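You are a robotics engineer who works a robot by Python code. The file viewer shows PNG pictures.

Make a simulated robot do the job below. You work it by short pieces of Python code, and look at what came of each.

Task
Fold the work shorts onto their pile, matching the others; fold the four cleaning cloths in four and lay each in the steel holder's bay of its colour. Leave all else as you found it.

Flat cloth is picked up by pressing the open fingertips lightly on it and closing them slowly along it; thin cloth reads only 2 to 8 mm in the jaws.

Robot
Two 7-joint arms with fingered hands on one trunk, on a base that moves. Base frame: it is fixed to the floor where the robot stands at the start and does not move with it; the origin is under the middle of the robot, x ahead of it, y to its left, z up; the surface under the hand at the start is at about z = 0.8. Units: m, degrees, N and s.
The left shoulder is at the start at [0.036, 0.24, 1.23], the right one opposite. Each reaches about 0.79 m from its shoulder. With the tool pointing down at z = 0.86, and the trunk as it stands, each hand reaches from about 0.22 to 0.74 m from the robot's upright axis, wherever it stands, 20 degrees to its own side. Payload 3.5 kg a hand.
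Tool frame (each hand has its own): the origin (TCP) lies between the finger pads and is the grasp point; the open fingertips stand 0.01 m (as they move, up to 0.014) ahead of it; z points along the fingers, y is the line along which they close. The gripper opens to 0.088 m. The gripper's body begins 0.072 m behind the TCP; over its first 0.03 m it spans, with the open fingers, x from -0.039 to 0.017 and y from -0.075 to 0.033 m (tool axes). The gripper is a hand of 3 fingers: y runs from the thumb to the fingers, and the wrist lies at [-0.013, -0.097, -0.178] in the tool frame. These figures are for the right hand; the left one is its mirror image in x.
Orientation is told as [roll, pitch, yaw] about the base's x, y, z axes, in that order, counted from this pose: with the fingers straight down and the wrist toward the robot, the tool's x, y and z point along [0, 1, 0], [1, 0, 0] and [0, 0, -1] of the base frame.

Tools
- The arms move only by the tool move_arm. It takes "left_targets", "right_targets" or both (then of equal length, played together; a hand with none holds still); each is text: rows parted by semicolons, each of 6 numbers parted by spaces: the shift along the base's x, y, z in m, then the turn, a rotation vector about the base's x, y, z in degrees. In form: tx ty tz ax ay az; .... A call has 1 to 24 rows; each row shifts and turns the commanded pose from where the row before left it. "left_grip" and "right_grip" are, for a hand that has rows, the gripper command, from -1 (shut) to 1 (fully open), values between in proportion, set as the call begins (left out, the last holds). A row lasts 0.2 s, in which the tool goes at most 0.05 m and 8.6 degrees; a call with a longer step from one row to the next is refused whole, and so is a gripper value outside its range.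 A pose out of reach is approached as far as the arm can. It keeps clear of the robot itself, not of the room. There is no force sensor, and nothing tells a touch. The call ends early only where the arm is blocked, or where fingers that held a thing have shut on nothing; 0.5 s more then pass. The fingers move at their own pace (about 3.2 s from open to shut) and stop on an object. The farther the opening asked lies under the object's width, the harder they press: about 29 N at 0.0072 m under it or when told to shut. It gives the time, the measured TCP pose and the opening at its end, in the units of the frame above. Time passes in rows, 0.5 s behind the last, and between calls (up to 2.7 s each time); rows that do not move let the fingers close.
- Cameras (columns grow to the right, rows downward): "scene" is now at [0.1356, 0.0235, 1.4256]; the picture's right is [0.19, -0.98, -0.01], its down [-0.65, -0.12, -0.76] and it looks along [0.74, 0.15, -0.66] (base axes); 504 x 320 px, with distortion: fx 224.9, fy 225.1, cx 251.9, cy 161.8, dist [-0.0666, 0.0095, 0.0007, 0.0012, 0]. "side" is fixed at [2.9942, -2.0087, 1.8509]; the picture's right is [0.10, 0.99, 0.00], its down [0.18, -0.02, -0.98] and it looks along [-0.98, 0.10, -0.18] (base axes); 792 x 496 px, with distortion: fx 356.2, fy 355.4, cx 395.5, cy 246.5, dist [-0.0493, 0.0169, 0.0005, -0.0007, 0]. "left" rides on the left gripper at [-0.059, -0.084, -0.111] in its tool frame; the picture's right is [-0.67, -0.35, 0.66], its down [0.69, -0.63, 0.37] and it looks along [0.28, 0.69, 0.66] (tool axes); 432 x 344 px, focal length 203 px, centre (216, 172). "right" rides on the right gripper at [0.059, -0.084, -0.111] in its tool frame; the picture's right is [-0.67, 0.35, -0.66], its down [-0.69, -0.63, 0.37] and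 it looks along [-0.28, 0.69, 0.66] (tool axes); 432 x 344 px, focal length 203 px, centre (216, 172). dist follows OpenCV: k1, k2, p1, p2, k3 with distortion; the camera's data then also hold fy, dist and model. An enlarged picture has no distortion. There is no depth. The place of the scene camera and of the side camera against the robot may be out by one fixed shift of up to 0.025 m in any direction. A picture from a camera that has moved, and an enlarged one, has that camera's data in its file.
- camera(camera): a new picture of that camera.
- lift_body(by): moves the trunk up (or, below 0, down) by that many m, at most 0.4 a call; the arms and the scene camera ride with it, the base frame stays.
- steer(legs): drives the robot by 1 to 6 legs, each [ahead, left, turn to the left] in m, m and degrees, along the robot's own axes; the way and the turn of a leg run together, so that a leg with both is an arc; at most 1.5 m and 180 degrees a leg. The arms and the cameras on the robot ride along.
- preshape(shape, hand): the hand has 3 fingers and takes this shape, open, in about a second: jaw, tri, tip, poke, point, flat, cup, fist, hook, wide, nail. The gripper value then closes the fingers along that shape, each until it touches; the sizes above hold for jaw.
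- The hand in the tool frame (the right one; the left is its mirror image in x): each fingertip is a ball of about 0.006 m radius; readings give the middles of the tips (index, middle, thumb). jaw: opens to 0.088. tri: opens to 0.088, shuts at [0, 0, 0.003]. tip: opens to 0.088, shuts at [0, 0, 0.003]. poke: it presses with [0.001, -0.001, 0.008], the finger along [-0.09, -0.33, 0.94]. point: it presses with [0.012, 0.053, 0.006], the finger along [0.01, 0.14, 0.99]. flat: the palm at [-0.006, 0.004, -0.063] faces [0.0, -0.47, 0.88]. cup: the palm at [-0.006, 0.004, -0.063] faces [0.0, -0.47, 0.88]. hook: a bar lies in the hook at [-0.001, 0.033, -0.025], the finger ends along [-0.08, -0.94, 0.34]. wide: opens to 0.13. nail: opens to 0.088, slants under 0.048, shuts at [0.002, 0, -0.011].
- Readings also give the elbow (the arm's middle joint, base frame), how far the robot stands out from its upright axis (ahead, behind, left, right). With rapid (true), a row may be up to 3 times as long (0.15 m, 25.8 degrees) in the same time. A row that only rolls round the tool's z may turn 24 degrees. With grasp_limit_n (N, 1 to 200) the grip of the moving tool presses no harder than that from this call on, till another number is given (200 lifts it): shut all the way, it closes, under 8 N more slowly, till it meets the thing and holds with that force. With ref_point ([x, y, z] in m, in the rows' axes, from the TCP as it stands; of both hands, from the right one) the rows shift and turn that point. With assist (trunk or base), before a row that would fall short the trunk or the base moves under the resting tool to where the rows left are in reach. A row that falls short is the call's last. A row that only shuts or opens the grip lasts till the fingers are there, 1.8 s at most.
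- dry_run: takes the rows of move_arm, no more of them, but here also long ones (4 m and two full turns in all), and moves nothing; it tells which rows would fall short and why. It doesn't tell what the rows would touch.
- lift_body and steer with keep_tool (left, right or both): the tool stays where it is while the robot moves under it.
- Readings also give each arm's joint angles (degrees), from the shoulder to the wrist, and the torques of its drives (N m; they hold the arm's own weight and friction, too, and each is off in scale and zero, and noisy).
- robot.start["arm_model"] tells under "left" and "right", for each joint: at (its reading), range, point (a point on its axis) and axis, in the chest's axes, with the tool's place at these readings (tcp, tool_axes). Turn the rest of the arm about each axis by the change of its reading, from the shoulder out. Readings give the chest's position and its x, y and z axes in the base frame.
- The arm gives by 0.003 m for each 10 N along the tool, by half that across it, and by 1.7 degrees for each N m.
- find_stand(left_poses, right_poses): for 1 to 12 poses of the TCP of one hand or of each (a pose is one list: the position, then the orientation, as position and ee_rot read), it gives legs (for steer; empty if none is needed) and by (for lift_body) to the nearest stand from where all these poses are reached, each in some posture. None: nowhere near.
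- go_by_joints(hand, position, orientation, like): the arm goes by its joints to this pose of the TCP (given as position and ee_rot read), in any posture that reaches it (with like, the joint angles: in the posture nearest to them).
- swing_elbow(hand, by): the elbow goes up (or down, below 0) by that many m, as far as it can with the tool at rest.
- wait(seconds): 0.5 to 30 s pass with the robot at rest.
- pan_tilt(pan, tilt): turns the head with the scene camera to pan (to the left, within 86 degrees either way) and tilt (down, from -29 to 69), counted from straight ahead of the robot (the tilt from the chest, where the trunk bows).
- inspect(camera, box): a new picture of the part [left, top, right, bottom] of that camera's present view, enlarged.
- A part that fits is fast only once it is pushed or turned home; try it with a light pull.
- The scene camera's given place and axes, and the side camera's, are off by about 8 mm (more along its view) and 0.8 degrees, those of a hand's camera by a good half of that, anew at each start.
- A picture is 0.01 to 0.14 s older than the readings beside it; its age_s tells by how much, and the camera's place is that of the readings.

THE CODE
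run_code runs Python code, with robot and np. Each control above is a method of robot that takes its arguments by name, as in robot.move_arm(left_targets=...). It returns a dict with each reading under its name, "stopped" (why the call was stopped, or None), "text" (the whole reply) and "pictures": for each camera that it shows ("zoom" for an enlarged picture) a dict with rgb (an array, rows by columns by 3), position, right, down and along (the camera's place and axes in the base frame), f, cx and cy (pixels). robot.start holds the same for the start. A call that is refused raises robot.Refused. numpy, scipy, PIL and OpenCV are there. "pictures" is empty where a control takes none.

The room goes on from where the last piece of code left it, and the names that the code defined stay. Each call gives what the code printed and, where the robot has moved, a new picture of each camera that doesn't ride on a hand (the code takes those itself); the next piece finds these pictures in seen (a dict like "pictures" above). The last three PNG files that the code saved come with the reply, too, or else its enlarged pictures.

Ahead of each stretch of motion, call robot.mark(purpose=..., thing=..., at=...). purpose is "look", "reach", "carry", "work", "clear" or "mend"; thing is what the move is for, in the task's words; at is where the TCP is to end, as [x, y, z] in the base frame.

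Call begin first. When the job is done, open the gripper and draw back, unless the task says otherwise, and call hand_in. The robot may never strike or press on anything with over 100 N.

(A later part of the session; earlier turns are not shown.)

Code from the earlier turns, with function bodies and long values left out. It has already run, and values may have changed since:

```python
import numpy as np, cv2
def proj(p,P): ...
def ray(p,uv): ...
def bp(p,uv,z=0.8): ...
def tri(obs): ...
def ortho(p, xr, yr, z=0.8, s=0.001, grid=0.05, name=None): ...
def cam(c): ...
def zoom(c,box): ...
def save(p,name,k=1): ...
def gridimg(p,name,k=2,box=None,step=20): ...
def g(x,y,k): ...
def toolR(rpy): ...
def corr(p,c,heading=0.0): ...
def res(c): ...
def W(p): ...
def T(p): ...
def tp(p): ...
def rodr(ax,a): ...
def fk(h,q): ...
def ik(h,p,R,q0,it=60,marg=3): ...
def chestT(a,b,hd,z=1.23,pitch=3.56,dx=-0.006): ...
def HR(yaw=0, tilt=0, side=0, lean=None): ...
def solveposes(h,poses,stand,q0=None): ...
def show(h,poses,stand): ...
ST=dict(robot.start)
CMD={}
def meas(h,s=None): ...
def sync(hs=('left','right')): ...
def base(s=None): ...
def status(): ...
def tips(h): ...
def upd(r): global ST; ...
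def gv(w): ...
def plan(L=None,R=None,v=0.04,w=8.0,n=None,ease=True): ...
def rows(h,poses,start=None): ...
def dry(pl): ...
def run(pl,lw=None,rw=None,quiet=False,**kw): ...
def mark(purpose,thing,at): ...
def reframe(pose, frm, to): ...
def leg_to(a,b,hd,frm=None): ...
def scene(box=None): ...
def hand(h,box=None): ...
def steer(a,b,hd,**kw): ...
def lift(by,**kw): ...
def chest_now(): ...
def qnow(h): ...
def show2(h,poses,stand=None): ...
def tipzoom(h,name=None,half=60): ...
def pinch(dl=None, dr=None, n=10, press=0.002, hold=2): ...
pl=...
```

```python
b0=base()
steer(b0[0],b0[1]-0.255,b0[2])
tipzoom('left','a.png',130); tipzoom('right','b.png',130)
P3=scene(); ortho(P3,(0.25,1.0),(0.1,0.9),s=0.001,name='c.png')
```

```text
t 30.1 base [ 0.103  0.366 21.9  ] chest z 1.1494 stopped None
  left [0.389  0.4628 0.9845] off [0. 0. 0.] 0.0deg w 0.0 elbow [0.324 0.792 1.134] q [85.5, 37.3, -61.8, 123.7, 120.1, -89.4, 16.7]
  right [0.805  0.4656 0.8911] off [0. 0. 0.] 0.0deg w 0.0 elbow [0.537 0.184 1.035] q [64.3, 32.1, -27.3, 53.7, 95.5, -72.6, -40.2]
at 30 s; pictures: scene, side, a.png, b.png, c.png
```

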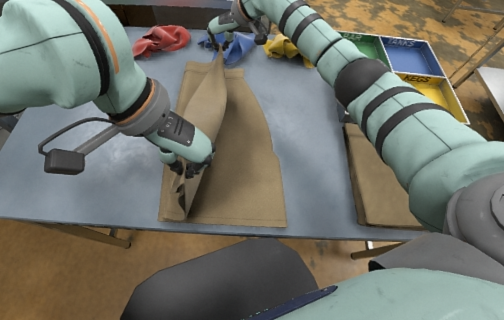

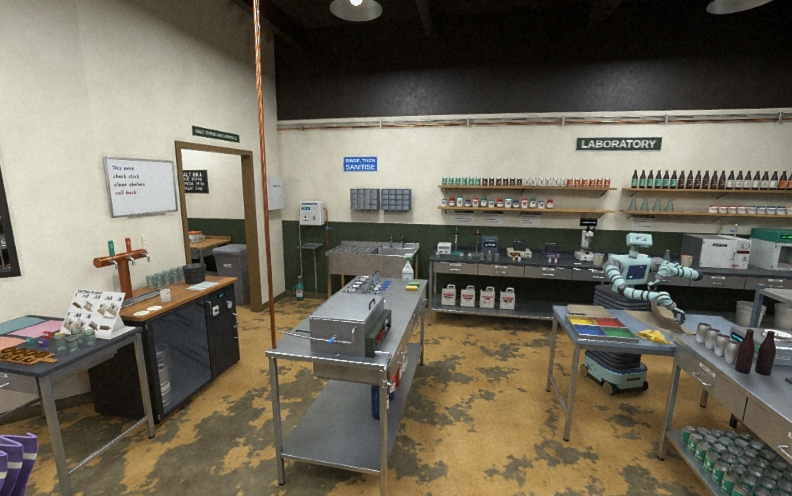

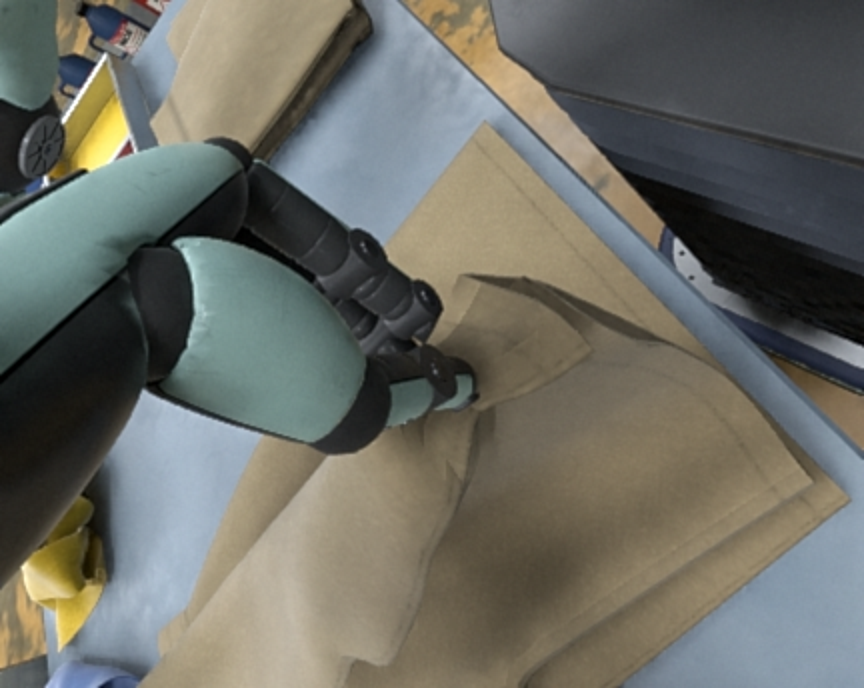

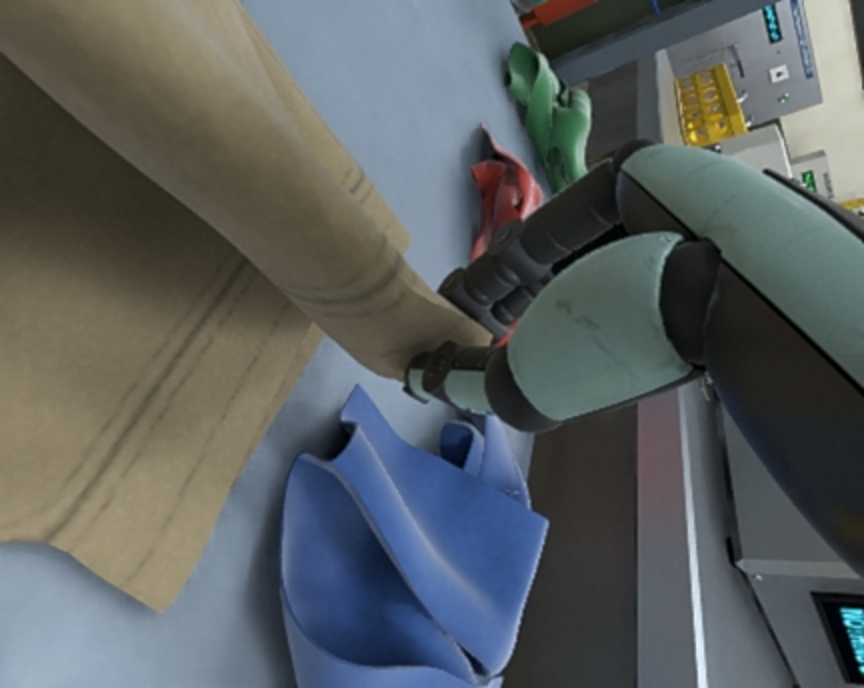

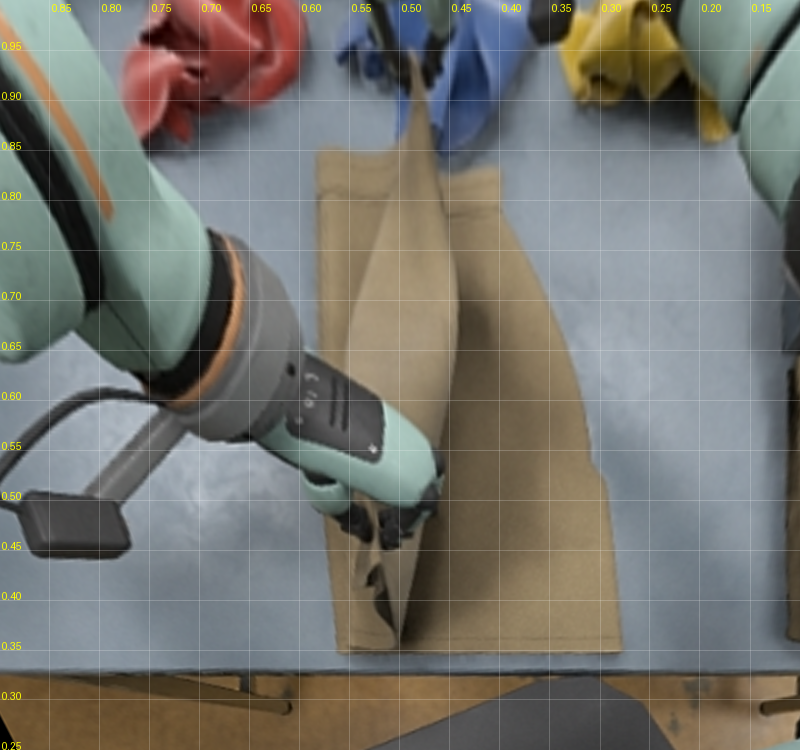

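```python
pl=plan(L=[([0.385,0.40,0.915],HR(-90,0,22)),([0.380,0.345,0.828],HR(-90,0,30))],
        R=[([0.800,0.438,0.862],HR(90,15,13)),([0.798,0.413,0.828],HR(90,15,20))],v=[0.025,0.02])
dry(pl); run(pl)
tipzoom('left','a.png',130); tipzoom('right','b.png',130)
P3=scene(); ortho(P3,(0.25,1.0),(0.1,0.9),s=0.001,name='c.png')
```

```text
10 rows; dry: every row is in reach
left fingertips at the last pose, as now bent (base frame): [[0.461, 0.217, 0.825], [0.475, 0.213, 0.825], [0.468, 0.226, 0.831]]
right fingertips at the last pose, as now bent (base frame): [[0.883, 0.159, 0.824], [0.894, 0.154, 0.826], [0.884, 0.144, 0.822]]
t 32.6 base [ 0.103  0.366 21.9  ] chest z 1.1487 stopped None
  left [0.38   0.3448 0.828 ] off [-0.  -0.2 -0. ] 0.1deg w 0.0 elbow [0.375 0.625 1.075] q [86.6, 2.3, -85.7, 98.8, 99.5, -90.7, 29.7]
  right [0.798  0.4126 0.8281] off [-0.  -0.4  0.1] 0.2deg w 0.0 elbow [0.504 0.143 0.978] q [49.8, 32.3, -15.1, 53.5, 107.7, -67.8, -64.1]
at 33 s; pictures: scene, side, a.png, b.png, c.png
```

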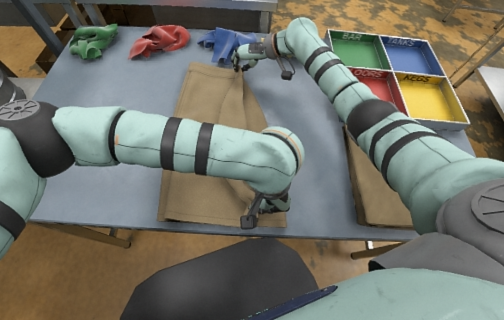

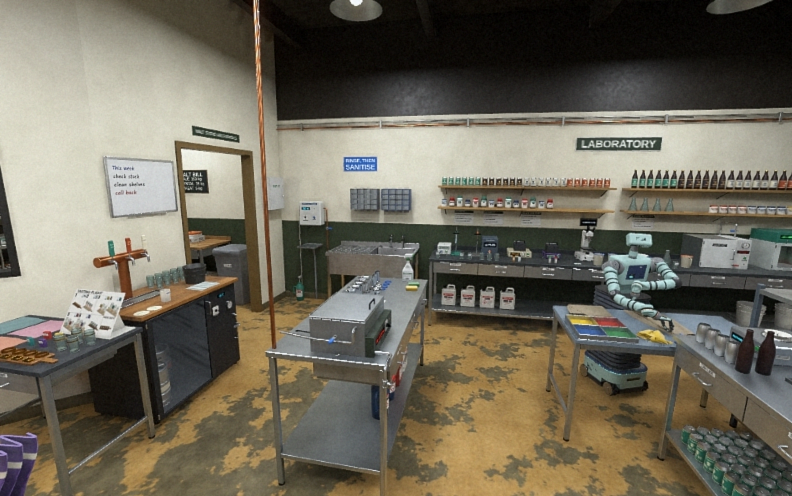

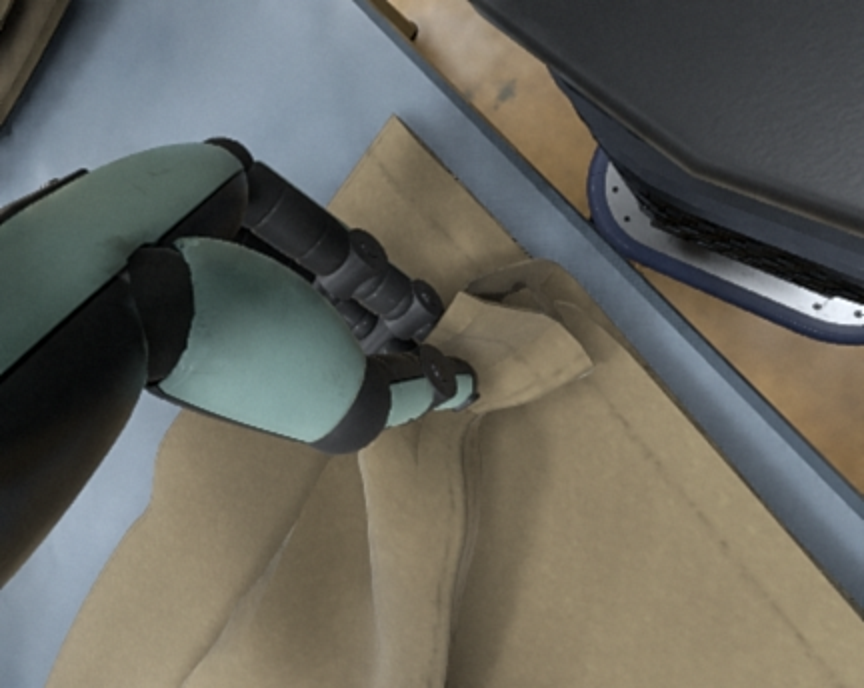

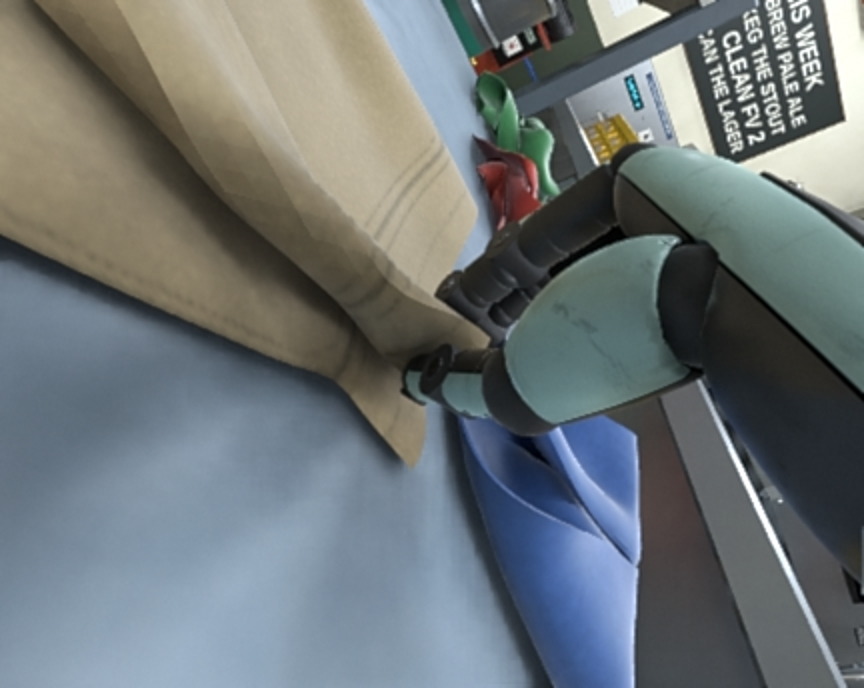

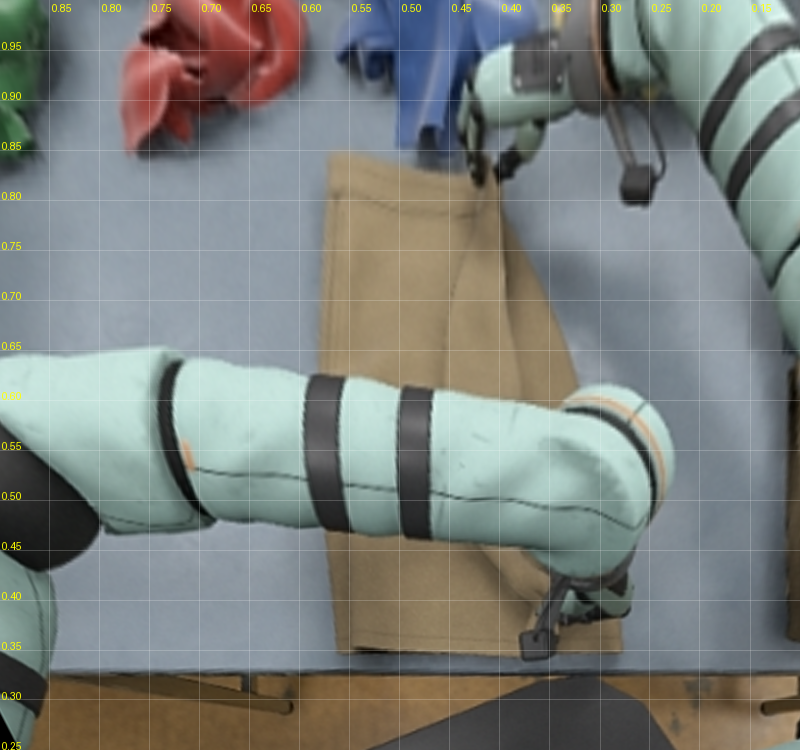

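```python
mark('clear','work shorts',[0.40,0.33,0.92])
def hold(n,hs=('left','right')): return {h:[CMD[h]]*n for h in hs}
def cat(*pls):
    return {h:sum([p[h] for p in pls],[]) for h in pls[0]}
pl=cat(hold(5),plan(L=[([0.380,0.325,0.845],None),([0.385,0.31,0.90],HR(-90,0,20))],R=[([0.798,0.385,0.84],None),([0.77,0.34,0.90],HR(80,15,10))],v=[0.012,0.03]))
run(pl,lw=0.04,rw=0.04)
tipzoom('left','a.png',160); tipzoom('right','b.png',160)
P3=scene(); ortho(P3,(0.25,1.0),(0.1,0.9),s=0.001,name='c.png')
```

```text
t 36.9 base [ 0.103  0.366 21.9  ] chest z 1.1486 stopped None
  left [0.3852 0.31   0.9002] off [ 0.2 -0.   0.2] 0.3deg w 0.0405 elbow [0.38  0.627 1.097] q [89.6, 3.7, -75.3, 101.9, 103.8, -89.8, 29.3]
  right [0.7697 0.3398 0.8998] off [-0.3 -0.2 -0.2] 0.3deg w 0.0395 elbow [0.49  0.045 1.002] q [41.6, 50.3, -17.7, 84.2, 99.0, -68.2, -28.6]
at 37 s; pictures: scene, side, a.png, b.png, c.png
```

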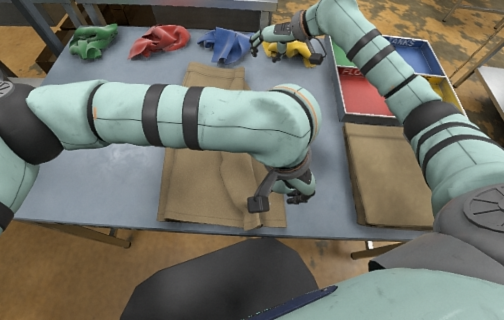

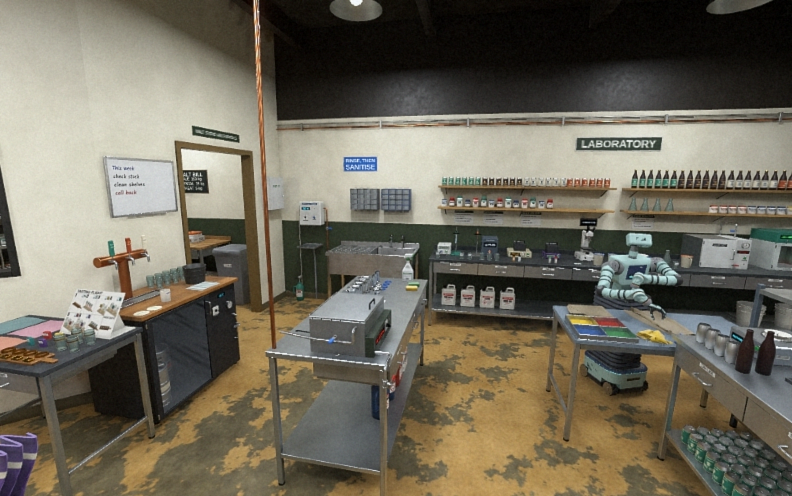

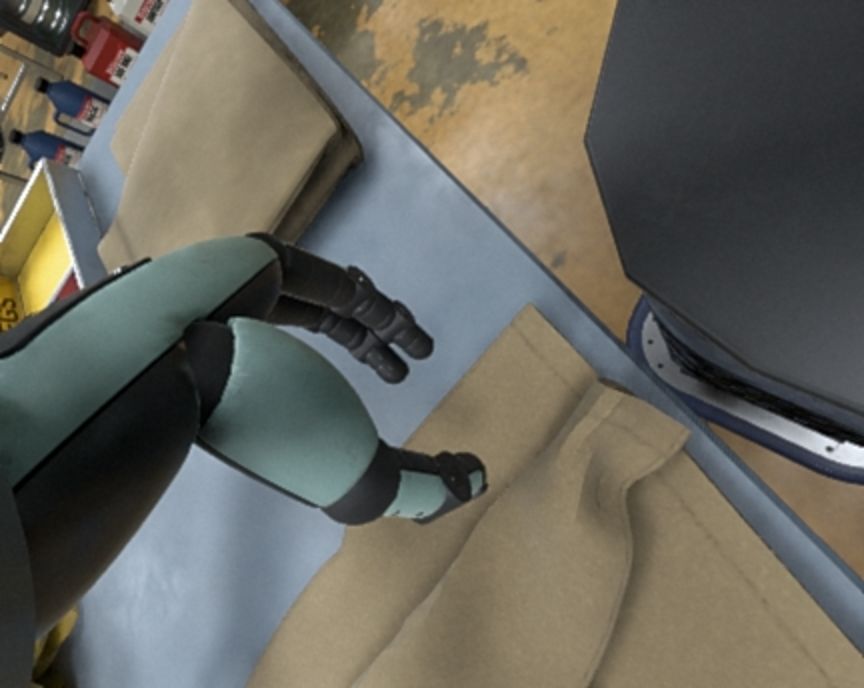

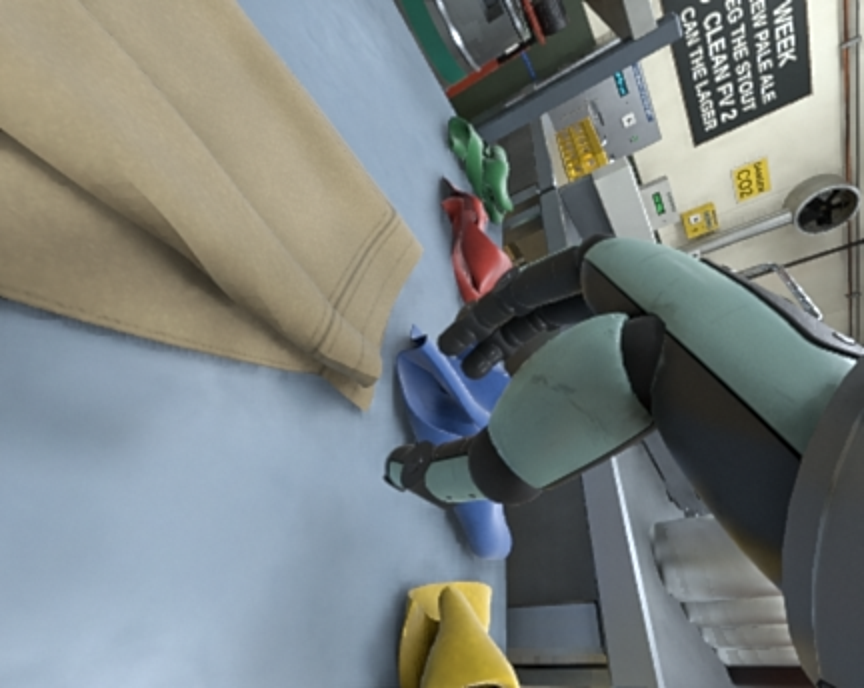

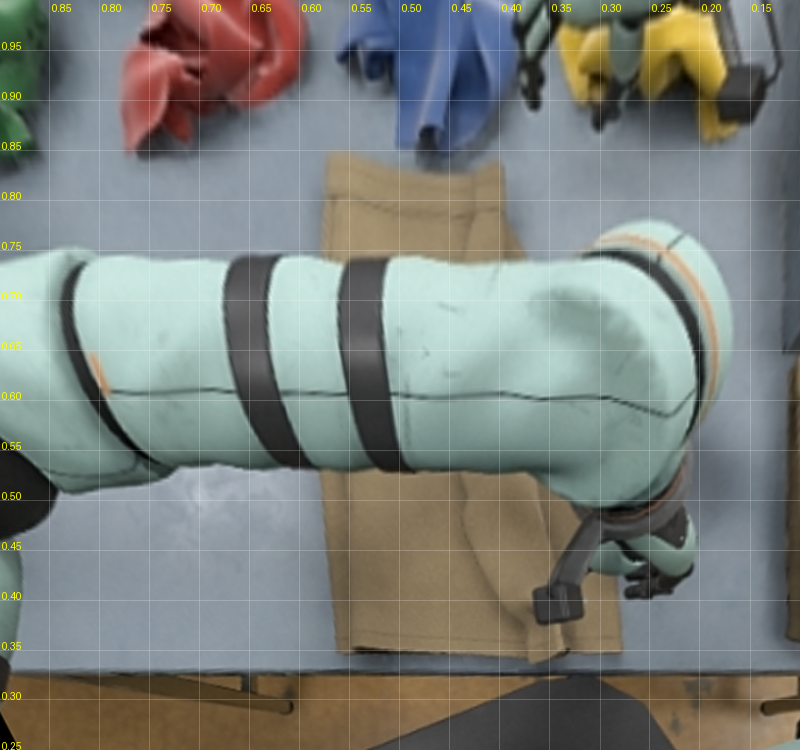

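```python
PL=hand('left'); PR=hand('right')
ortho(PL,(0.3,0.6),(0.22,0.62),z=0.812,s=0.0005,name='a.png')
ortho(PR,(0.5,0.88),(0.22,0.62),z=0.812,s=0.0005,name='b.png')
Z=scene([195,140,315,235]); save(Z,'c.png',2)
```

```text
at 37 s; pictures: a.png, b.png, c.png
```

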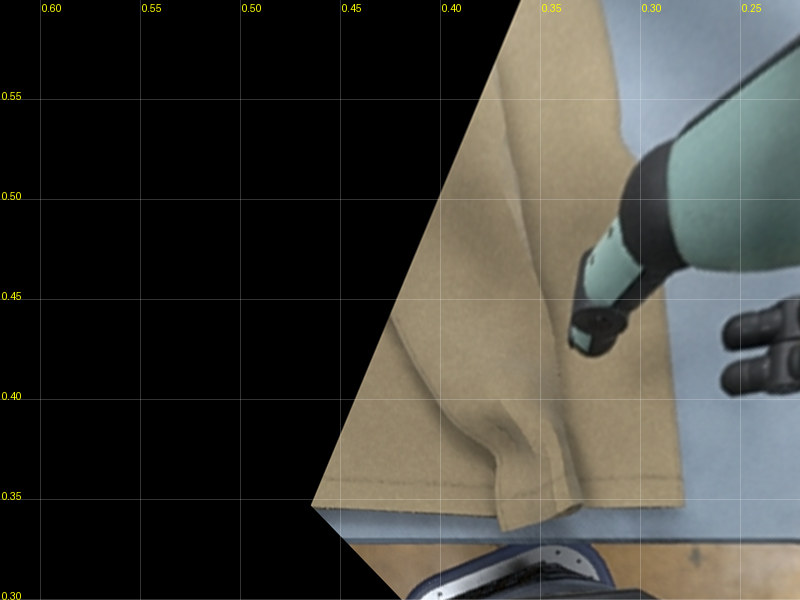

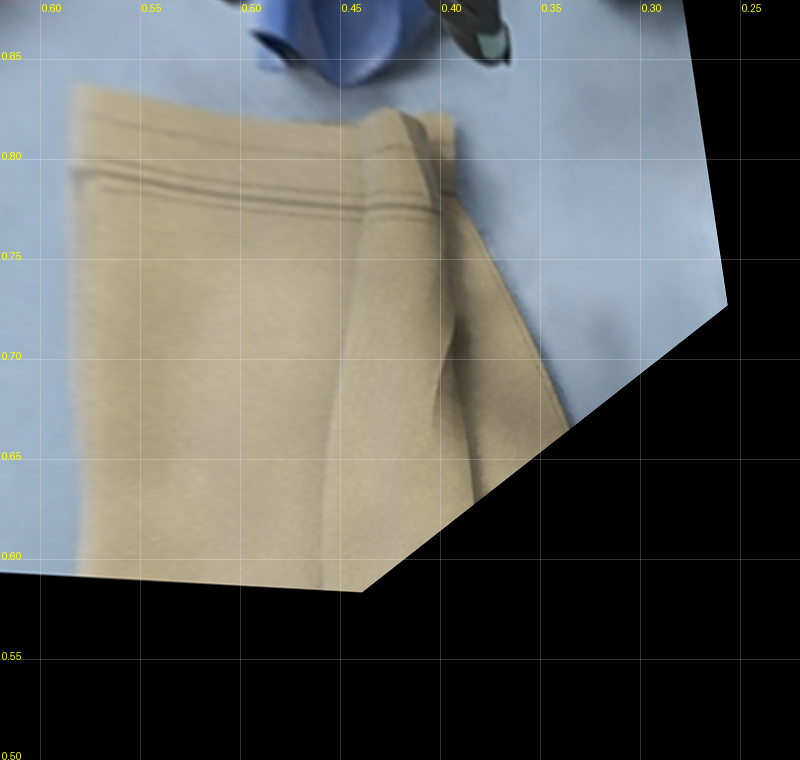

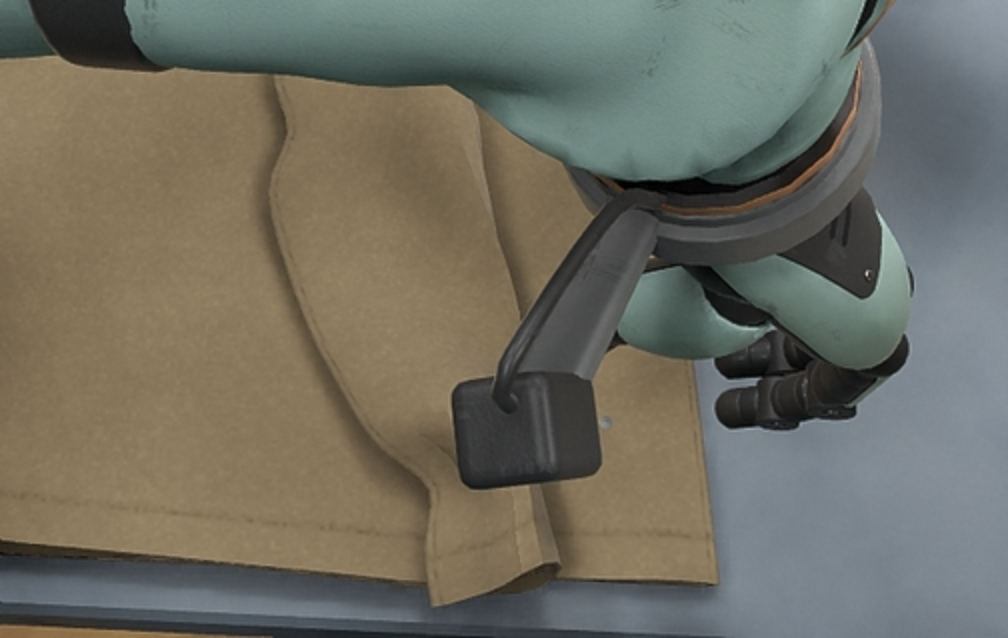

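```python
save(zoom('side',[630,295,720,351]),'a.png',1.5)
Z2=hand('left',[240,170,380,344]); save(Z2,'b.png',2)
```

```text
at 37 s; pictures: a.png, b.png
```

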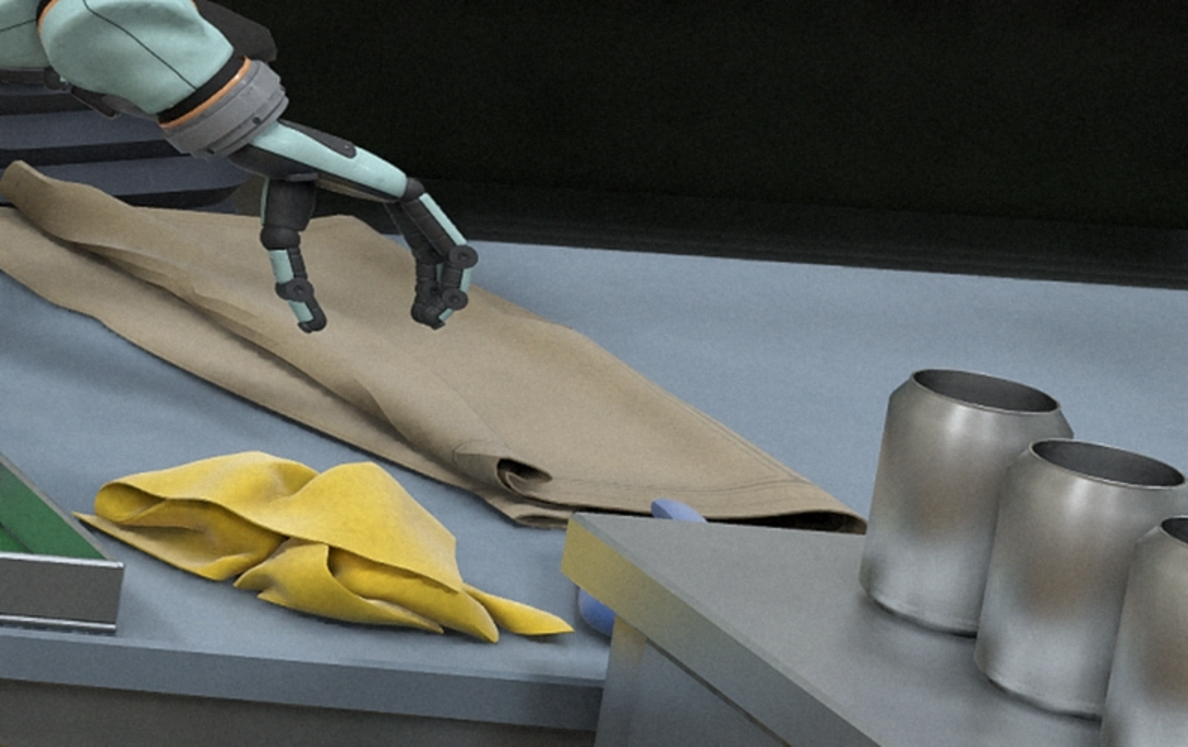

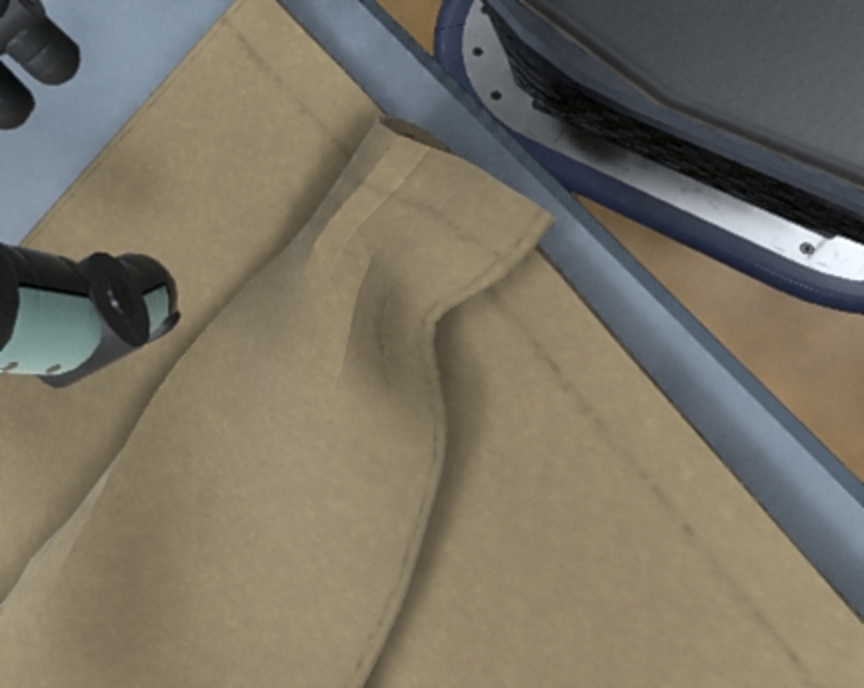

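```python
print(tri([(Z,g(430,607,2)),(Z2,g(553,218,2))]),tri([(Z,g(434,483,2)),(Z2,g(432,318,2))]))
ZR=hand('right',[120,90,280,220]); ZS2=scene([170,50,270,115]); save(ZR,'a.png',2); save(ZS2,'b.png',2)
pl=plan(L=[([0.42,0.50,0.93],HR(-55,0,8)),([0.50,0.66,0.92],HR(-5))],R=[([0.68,0.40,0.90],HR(45,8,0)),([0.565,0.475,0.87],HR(0,0,-8))])
dry(pl)
```

```text
(array([0.3354, 0.3708, 0.7993]), [array([0.4, 0.3]), array([0.1, 0.6])]) (array([0.372 , 0.3718, 0.8129]), [array([0.3, 1. ]), array([-0.7,  1.1])])
13 rows; dry: every row is in reach
left fingertips at the last pose, as now bent (base frame): [[0.697, 0.464, 0.917], [0.702, 0.477, 0.917], [0.65, 0.489, 0.918]]
right fingertips at the last pose, as now bent (base frame): [[0.708, 0.279, 0.866], [0.704, 0.266, 0.868], [0.656, 0.29, 0.867]]
at 37 s; pictures: scene, side, a.png, b.png
```

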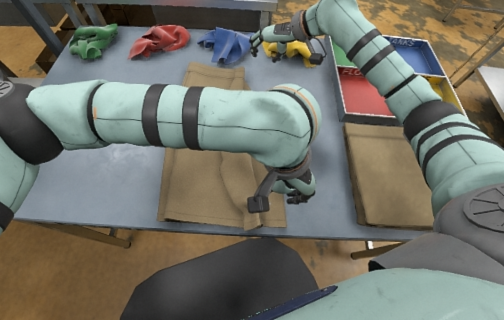

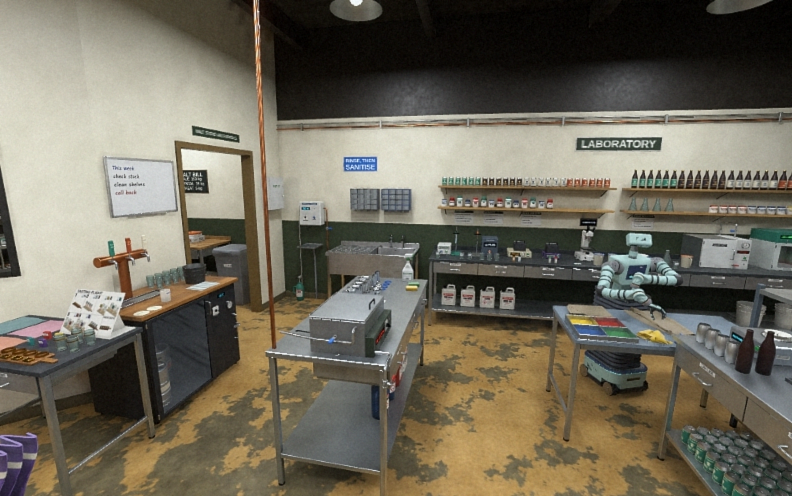

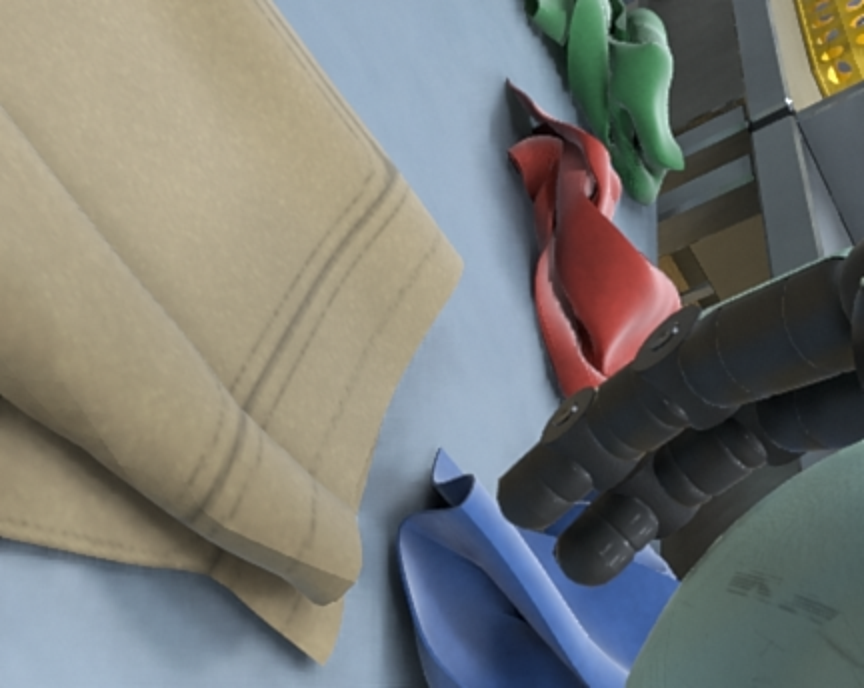

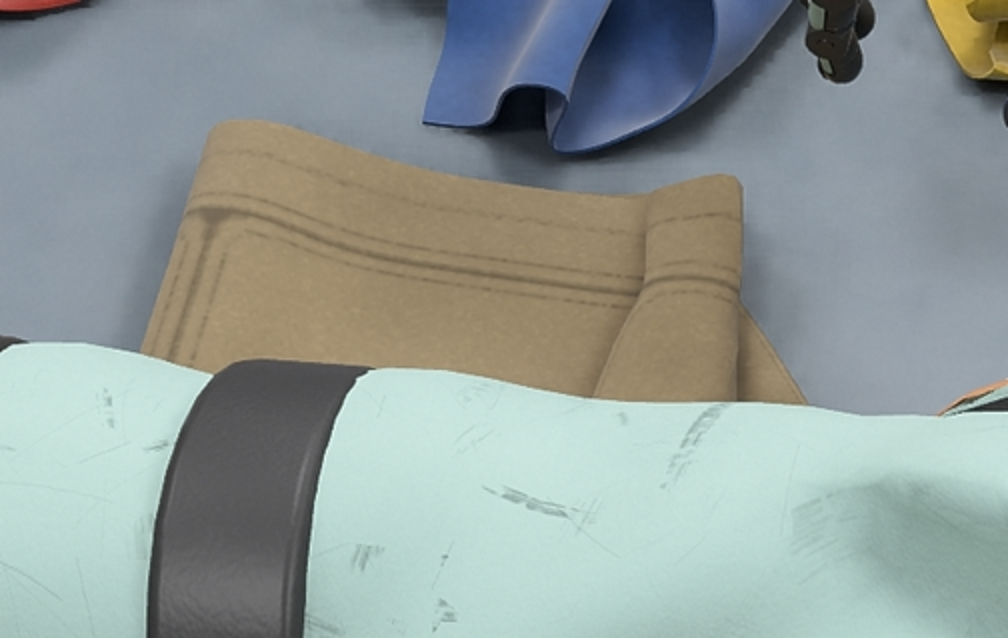

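```python
mark('mend','work shorts',[0.565,0.475,0.82])
run(pl,lw=0.088,rw=0.088)
P3=scene(); ortho(P3,(0.25,1.0),(0.1,0.9),s=0.001,name='c.png')
tipzoom('right','a.png',150); tipzoom('left','b.png',150)
```

```text
t 40.7 base [ 0.103  0.366 21.9  ] chest z 1.1492 stopped None
  left [0.4998 0.66   0.9201] off [-0.2  0.   0.1] 0.2deg w 0.0874 elbow [0.199 0.884 1.097] q [64.8, 61.1, -58.8, 122.8, 72.8, -79.0, 74.1]
  right [0.5653 0.4741 0.8701] off [ 0.3 -0.9  0.1] 0.2deg w 0.0811 elbow [0.406 0.248 0.899] q [39.9, 4.4, -33.5, 107.5, 57.1, -163.8, 125.7]
at 44 s; pictures: scene, side, c.png, a.png, b.png
```

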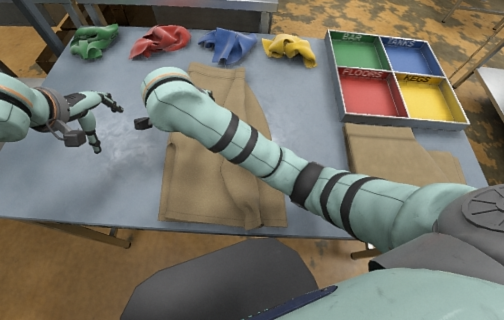

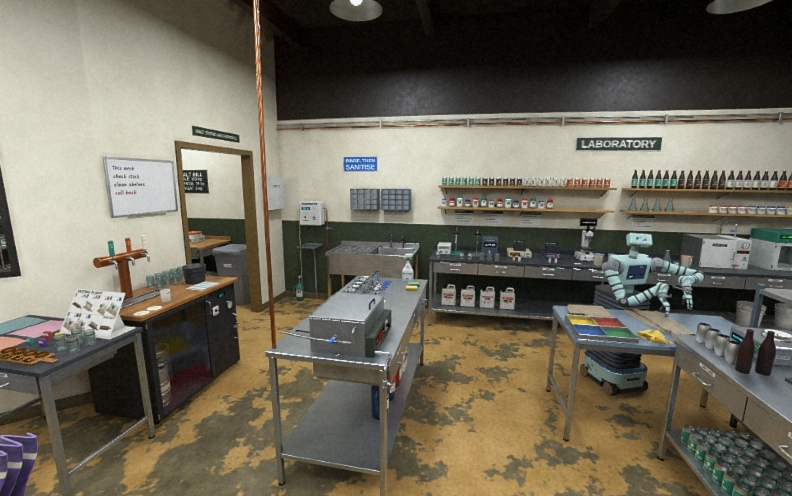

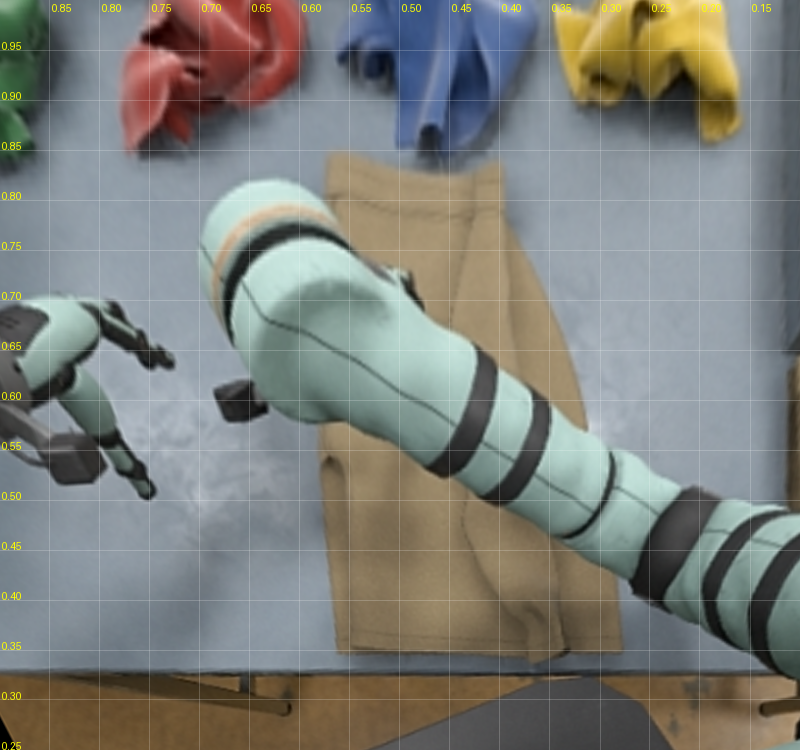

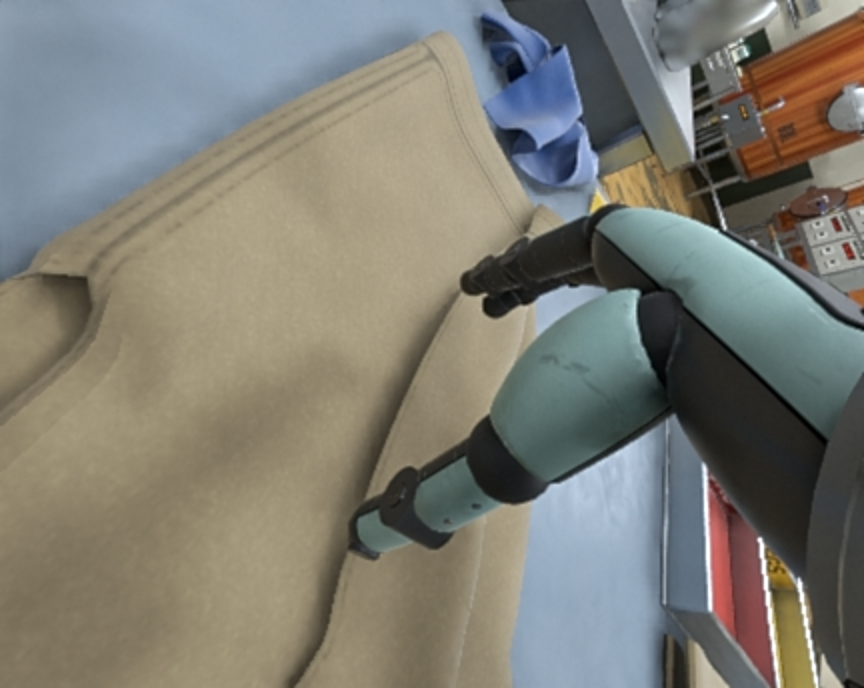

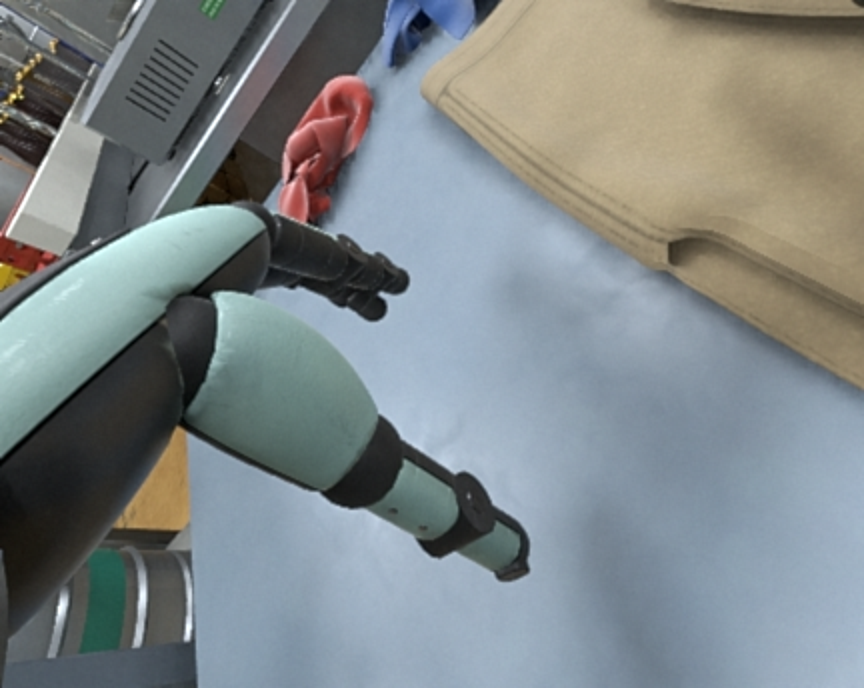

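```python
def manifold(h,p,R,stand=None,q0=None,step=0.08,nmax=60):
    c,Rc=chest_now()
    if stand is not None: c,Rc=reframe((c,Rc),base(),stand)
    pp,RR=Rc.T@(np.array(p)-c),Rc.T@R
    q,e=ik(h,pp,RR,qnow(h) if q0 is None else q0,marg=0); out=[]
    if e>2e-3: return []
    for sg in (1,-1):
        qq=q.copy(); nprev=None; br=[]
        for i in range(nmax):
            pc,Rc2,pts,axs=fk(h,qq); J=np.concatenate([np.cross(axs,pc-pts).T,0.2*axs.T])
            nv=np.linalg.svd(J)[2][-1]
            if nprev is None: nv=nv*np.sign(nv[1]+1e-9)*sg
            elif nv@nprev<0: nv=-nv
            nprev=nv; q2,e=ik(h,pp,RR,qq+step*nv,marg=0)
            if e>2e-3 or np.linalg.norm(q2-qq)<step*0.3: break
            qq=q2; br.append((qq,fk(h,qq)[2][3]@Rc.T+c))
        out=(out[::-1] if sg==-1 else out)+([(q,fk(h,q)[2][3]@Rc.T+c)] if sg==-1 else [])+br
    return out
for P in [CMD['right'],([0.565,0.475,0.817],HR(0,0,-8)),([0.565,0.32,0.817],HR(0,0,-8))]:
    print(P[0])
    for q,e in manifold('right',*P)[::6]: print('   ',np.round(np.degrees(q)),np.round(e,2))
PL=hand('left');PR=hand('right')
ortho(PR,(0.45,0.88),(0.27,0.65),z=0.812,s=0.0005,name='a.png')
ortho(PL,(0.4,0.88),(0.27,0.65),z=0.812,s=0.0005,name='b.png')
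```

```text
[0.565 0.475 0.87 ]
    [  41.    6.  -35.  107.   60. -164.  129.] [0.42 0.24 0.9 ]
    [  37.   -1.  -30.  107.   42. -155.  112.] [0.38 0.26 0.89]
    [  33.   -8.  -25.  106.   25. -145.   96.] [0.35 0.28 0.88]
    [  30.  -16.  -19.  106.    8. -134.   80.] [0.32 0.31 0.89]
[0.565, 0.475, 0.817]
    [ 130.    1. -147.  102.   91.  -46.  158.] [0.44 0.4  1.27]
    [ 121.   13. -136.  102.   89.  -64.  158.] [0.49 0.36 1.25]
    [ 110.   23. -122.  103.   87.  -82.  157.] [0.53 0.31 1.21]
    [  97.   29. -107.  103.   85. -100.  156.] [0.55 0.26 1.16]
    [  82.   32.  -91.  103.   82. -116.  154.] [0.55 0.23 1.09]
    [  68.   30.  -75.  103.   78. -131.  150.] [0.53 0.21 1.02]
    [  54.   23.  -59.  103.   70. -143.  142.] [0.49 0.2  0.96]
    [  43.   15.  -46.  103.   56. -146.  128.] [0.44 0.21 0.91]
    [  36.    6.  -37.  102.   39. -141.  112.] [0.4  0.23 0.89]
    [  30.   -2.  -30.  102.   22. -134.   97.] [0.35 0.25 0.87]
    [  26.  -12.  -23.  101.    6. -124.   81.] [0.31 0.28 0.87]
    [  22.  -22.  -16.  101.  -10. -113.   66.] [0.27 0.31 0.88]
[0.565, 0.32, 0.817]
    [ 115.   38. -142.  127.   63.  -75.  172.] [0.55 0.23 1.25]
    [ 104.   49. -129.  128.   66.  -88.  165.] [0.56 0.17 1.21]
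    [  90.   56. -112.  128.   68. -101.  158.] [0.56 0.12 1.16]
    [  74.   59.  -94.  129.   69. -112.  152.] [0.55 0.08 1.11]
    [  58.   58.  -75.  129.   69. -122.  145.] [0.52 0.06 1.05]
    [  42.   52.  -58.  128.   66. -131.  137.] [0.48 0.05 0.99]
    [  29.   42.  -42.  128.   60. -138.  125.] [0.44 0.05 0.93]
    [  20.   30.  -31.  127.   49. -139.  109.] [0.38 0.08 0.89]
    [  15.   18.  -22.  127.   35. -134.   92.] [0.33 0.12 0.86]
    [  11.    6.  -16.  126.   21. -127.   74.] [0.29 0.16 0.85]
    [   8.   -7.   -9.  126.    8. -117.   57.] [0.25 0.21 0.85]
    [   7.  -19.   -3.  126.   -4. -107.   40.] [0.22 0.26 0.86]
at 46 s; pictures: a.png, b.png
```

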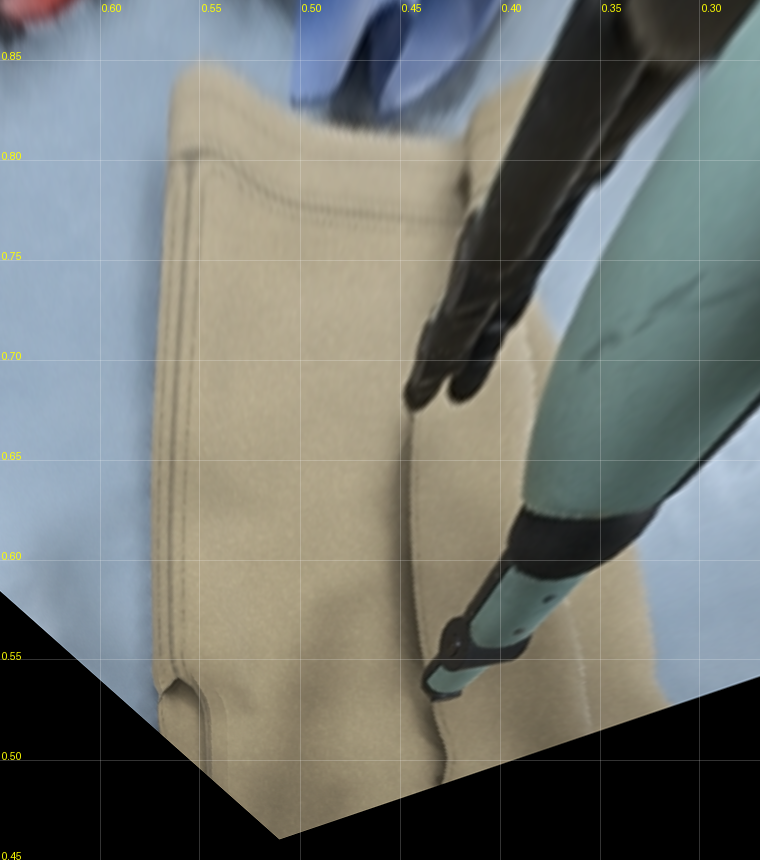

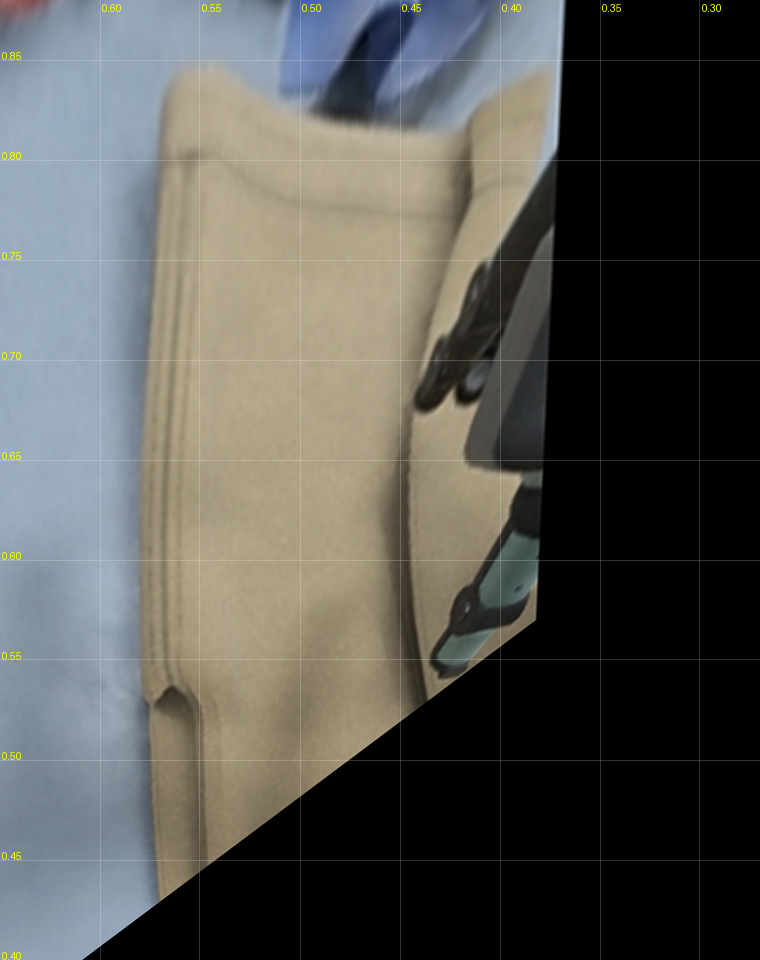

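```python
run(plan(R=[([0.565,0.468,0.8165],None)],v=0.018))
def swing(h,by):
    r=upd(robot.swing_elbow(hand=h,by=by)); status(); return r
swing('right',0.12)
print(tips('right'))
tipzoom('right','a.png',90); tipzoom('left','b.png',170)
```

```text
t 49.7 base [ 0.103  0.366 21.9  ] chest z 1.1495 stopped None
  left [0.4997 0.66   0.92  ] off [-0.3 -0.   0. ] 0.1deg w 0.0874 elbow [0.199 0.884 1.098] q [64.8, 61.1, -58.8, 122.8, 72.8, -79.0, 74.1]
  right [0.5654 0.4665 0.817 ] off [ 0.4 -1.5  0.5] 0.2deg w 0.0811 elbow [0.431 0.207 0.906] q [40.6, 14.4, -44.1, 104.7, 53.7, -146.7, 126.1]
t 51.2 base [ 0.103  0.366 21.9  ] chest z 1.1489 stopped None
  left [0.4995 0.6598 0.9199] off [-0.5 -0.2 -0.1] 0.1deg w 0.0874 elbow [0.199 0.884 1.097] q [64.8, 61.1, -58.8, 123.0, 72.9, -79.1, 74.2]
  right [0.5652 0.4672 0.8166] off [ 0.2 -0.8  0.1] 0.2deg w 0.0811 elbow [0.534 0.201 1.032] q [68.5, 31.7, -76.2, 105.7, 78.9, -130.9, 151.2]
[[0.6136 0.4721 0.8129]
 [0.6153 0.4562 0.8145]
 [0.5147 0.4665 0.8153]]
at 54 s; pictures: scene, side, a.png, b.png
```

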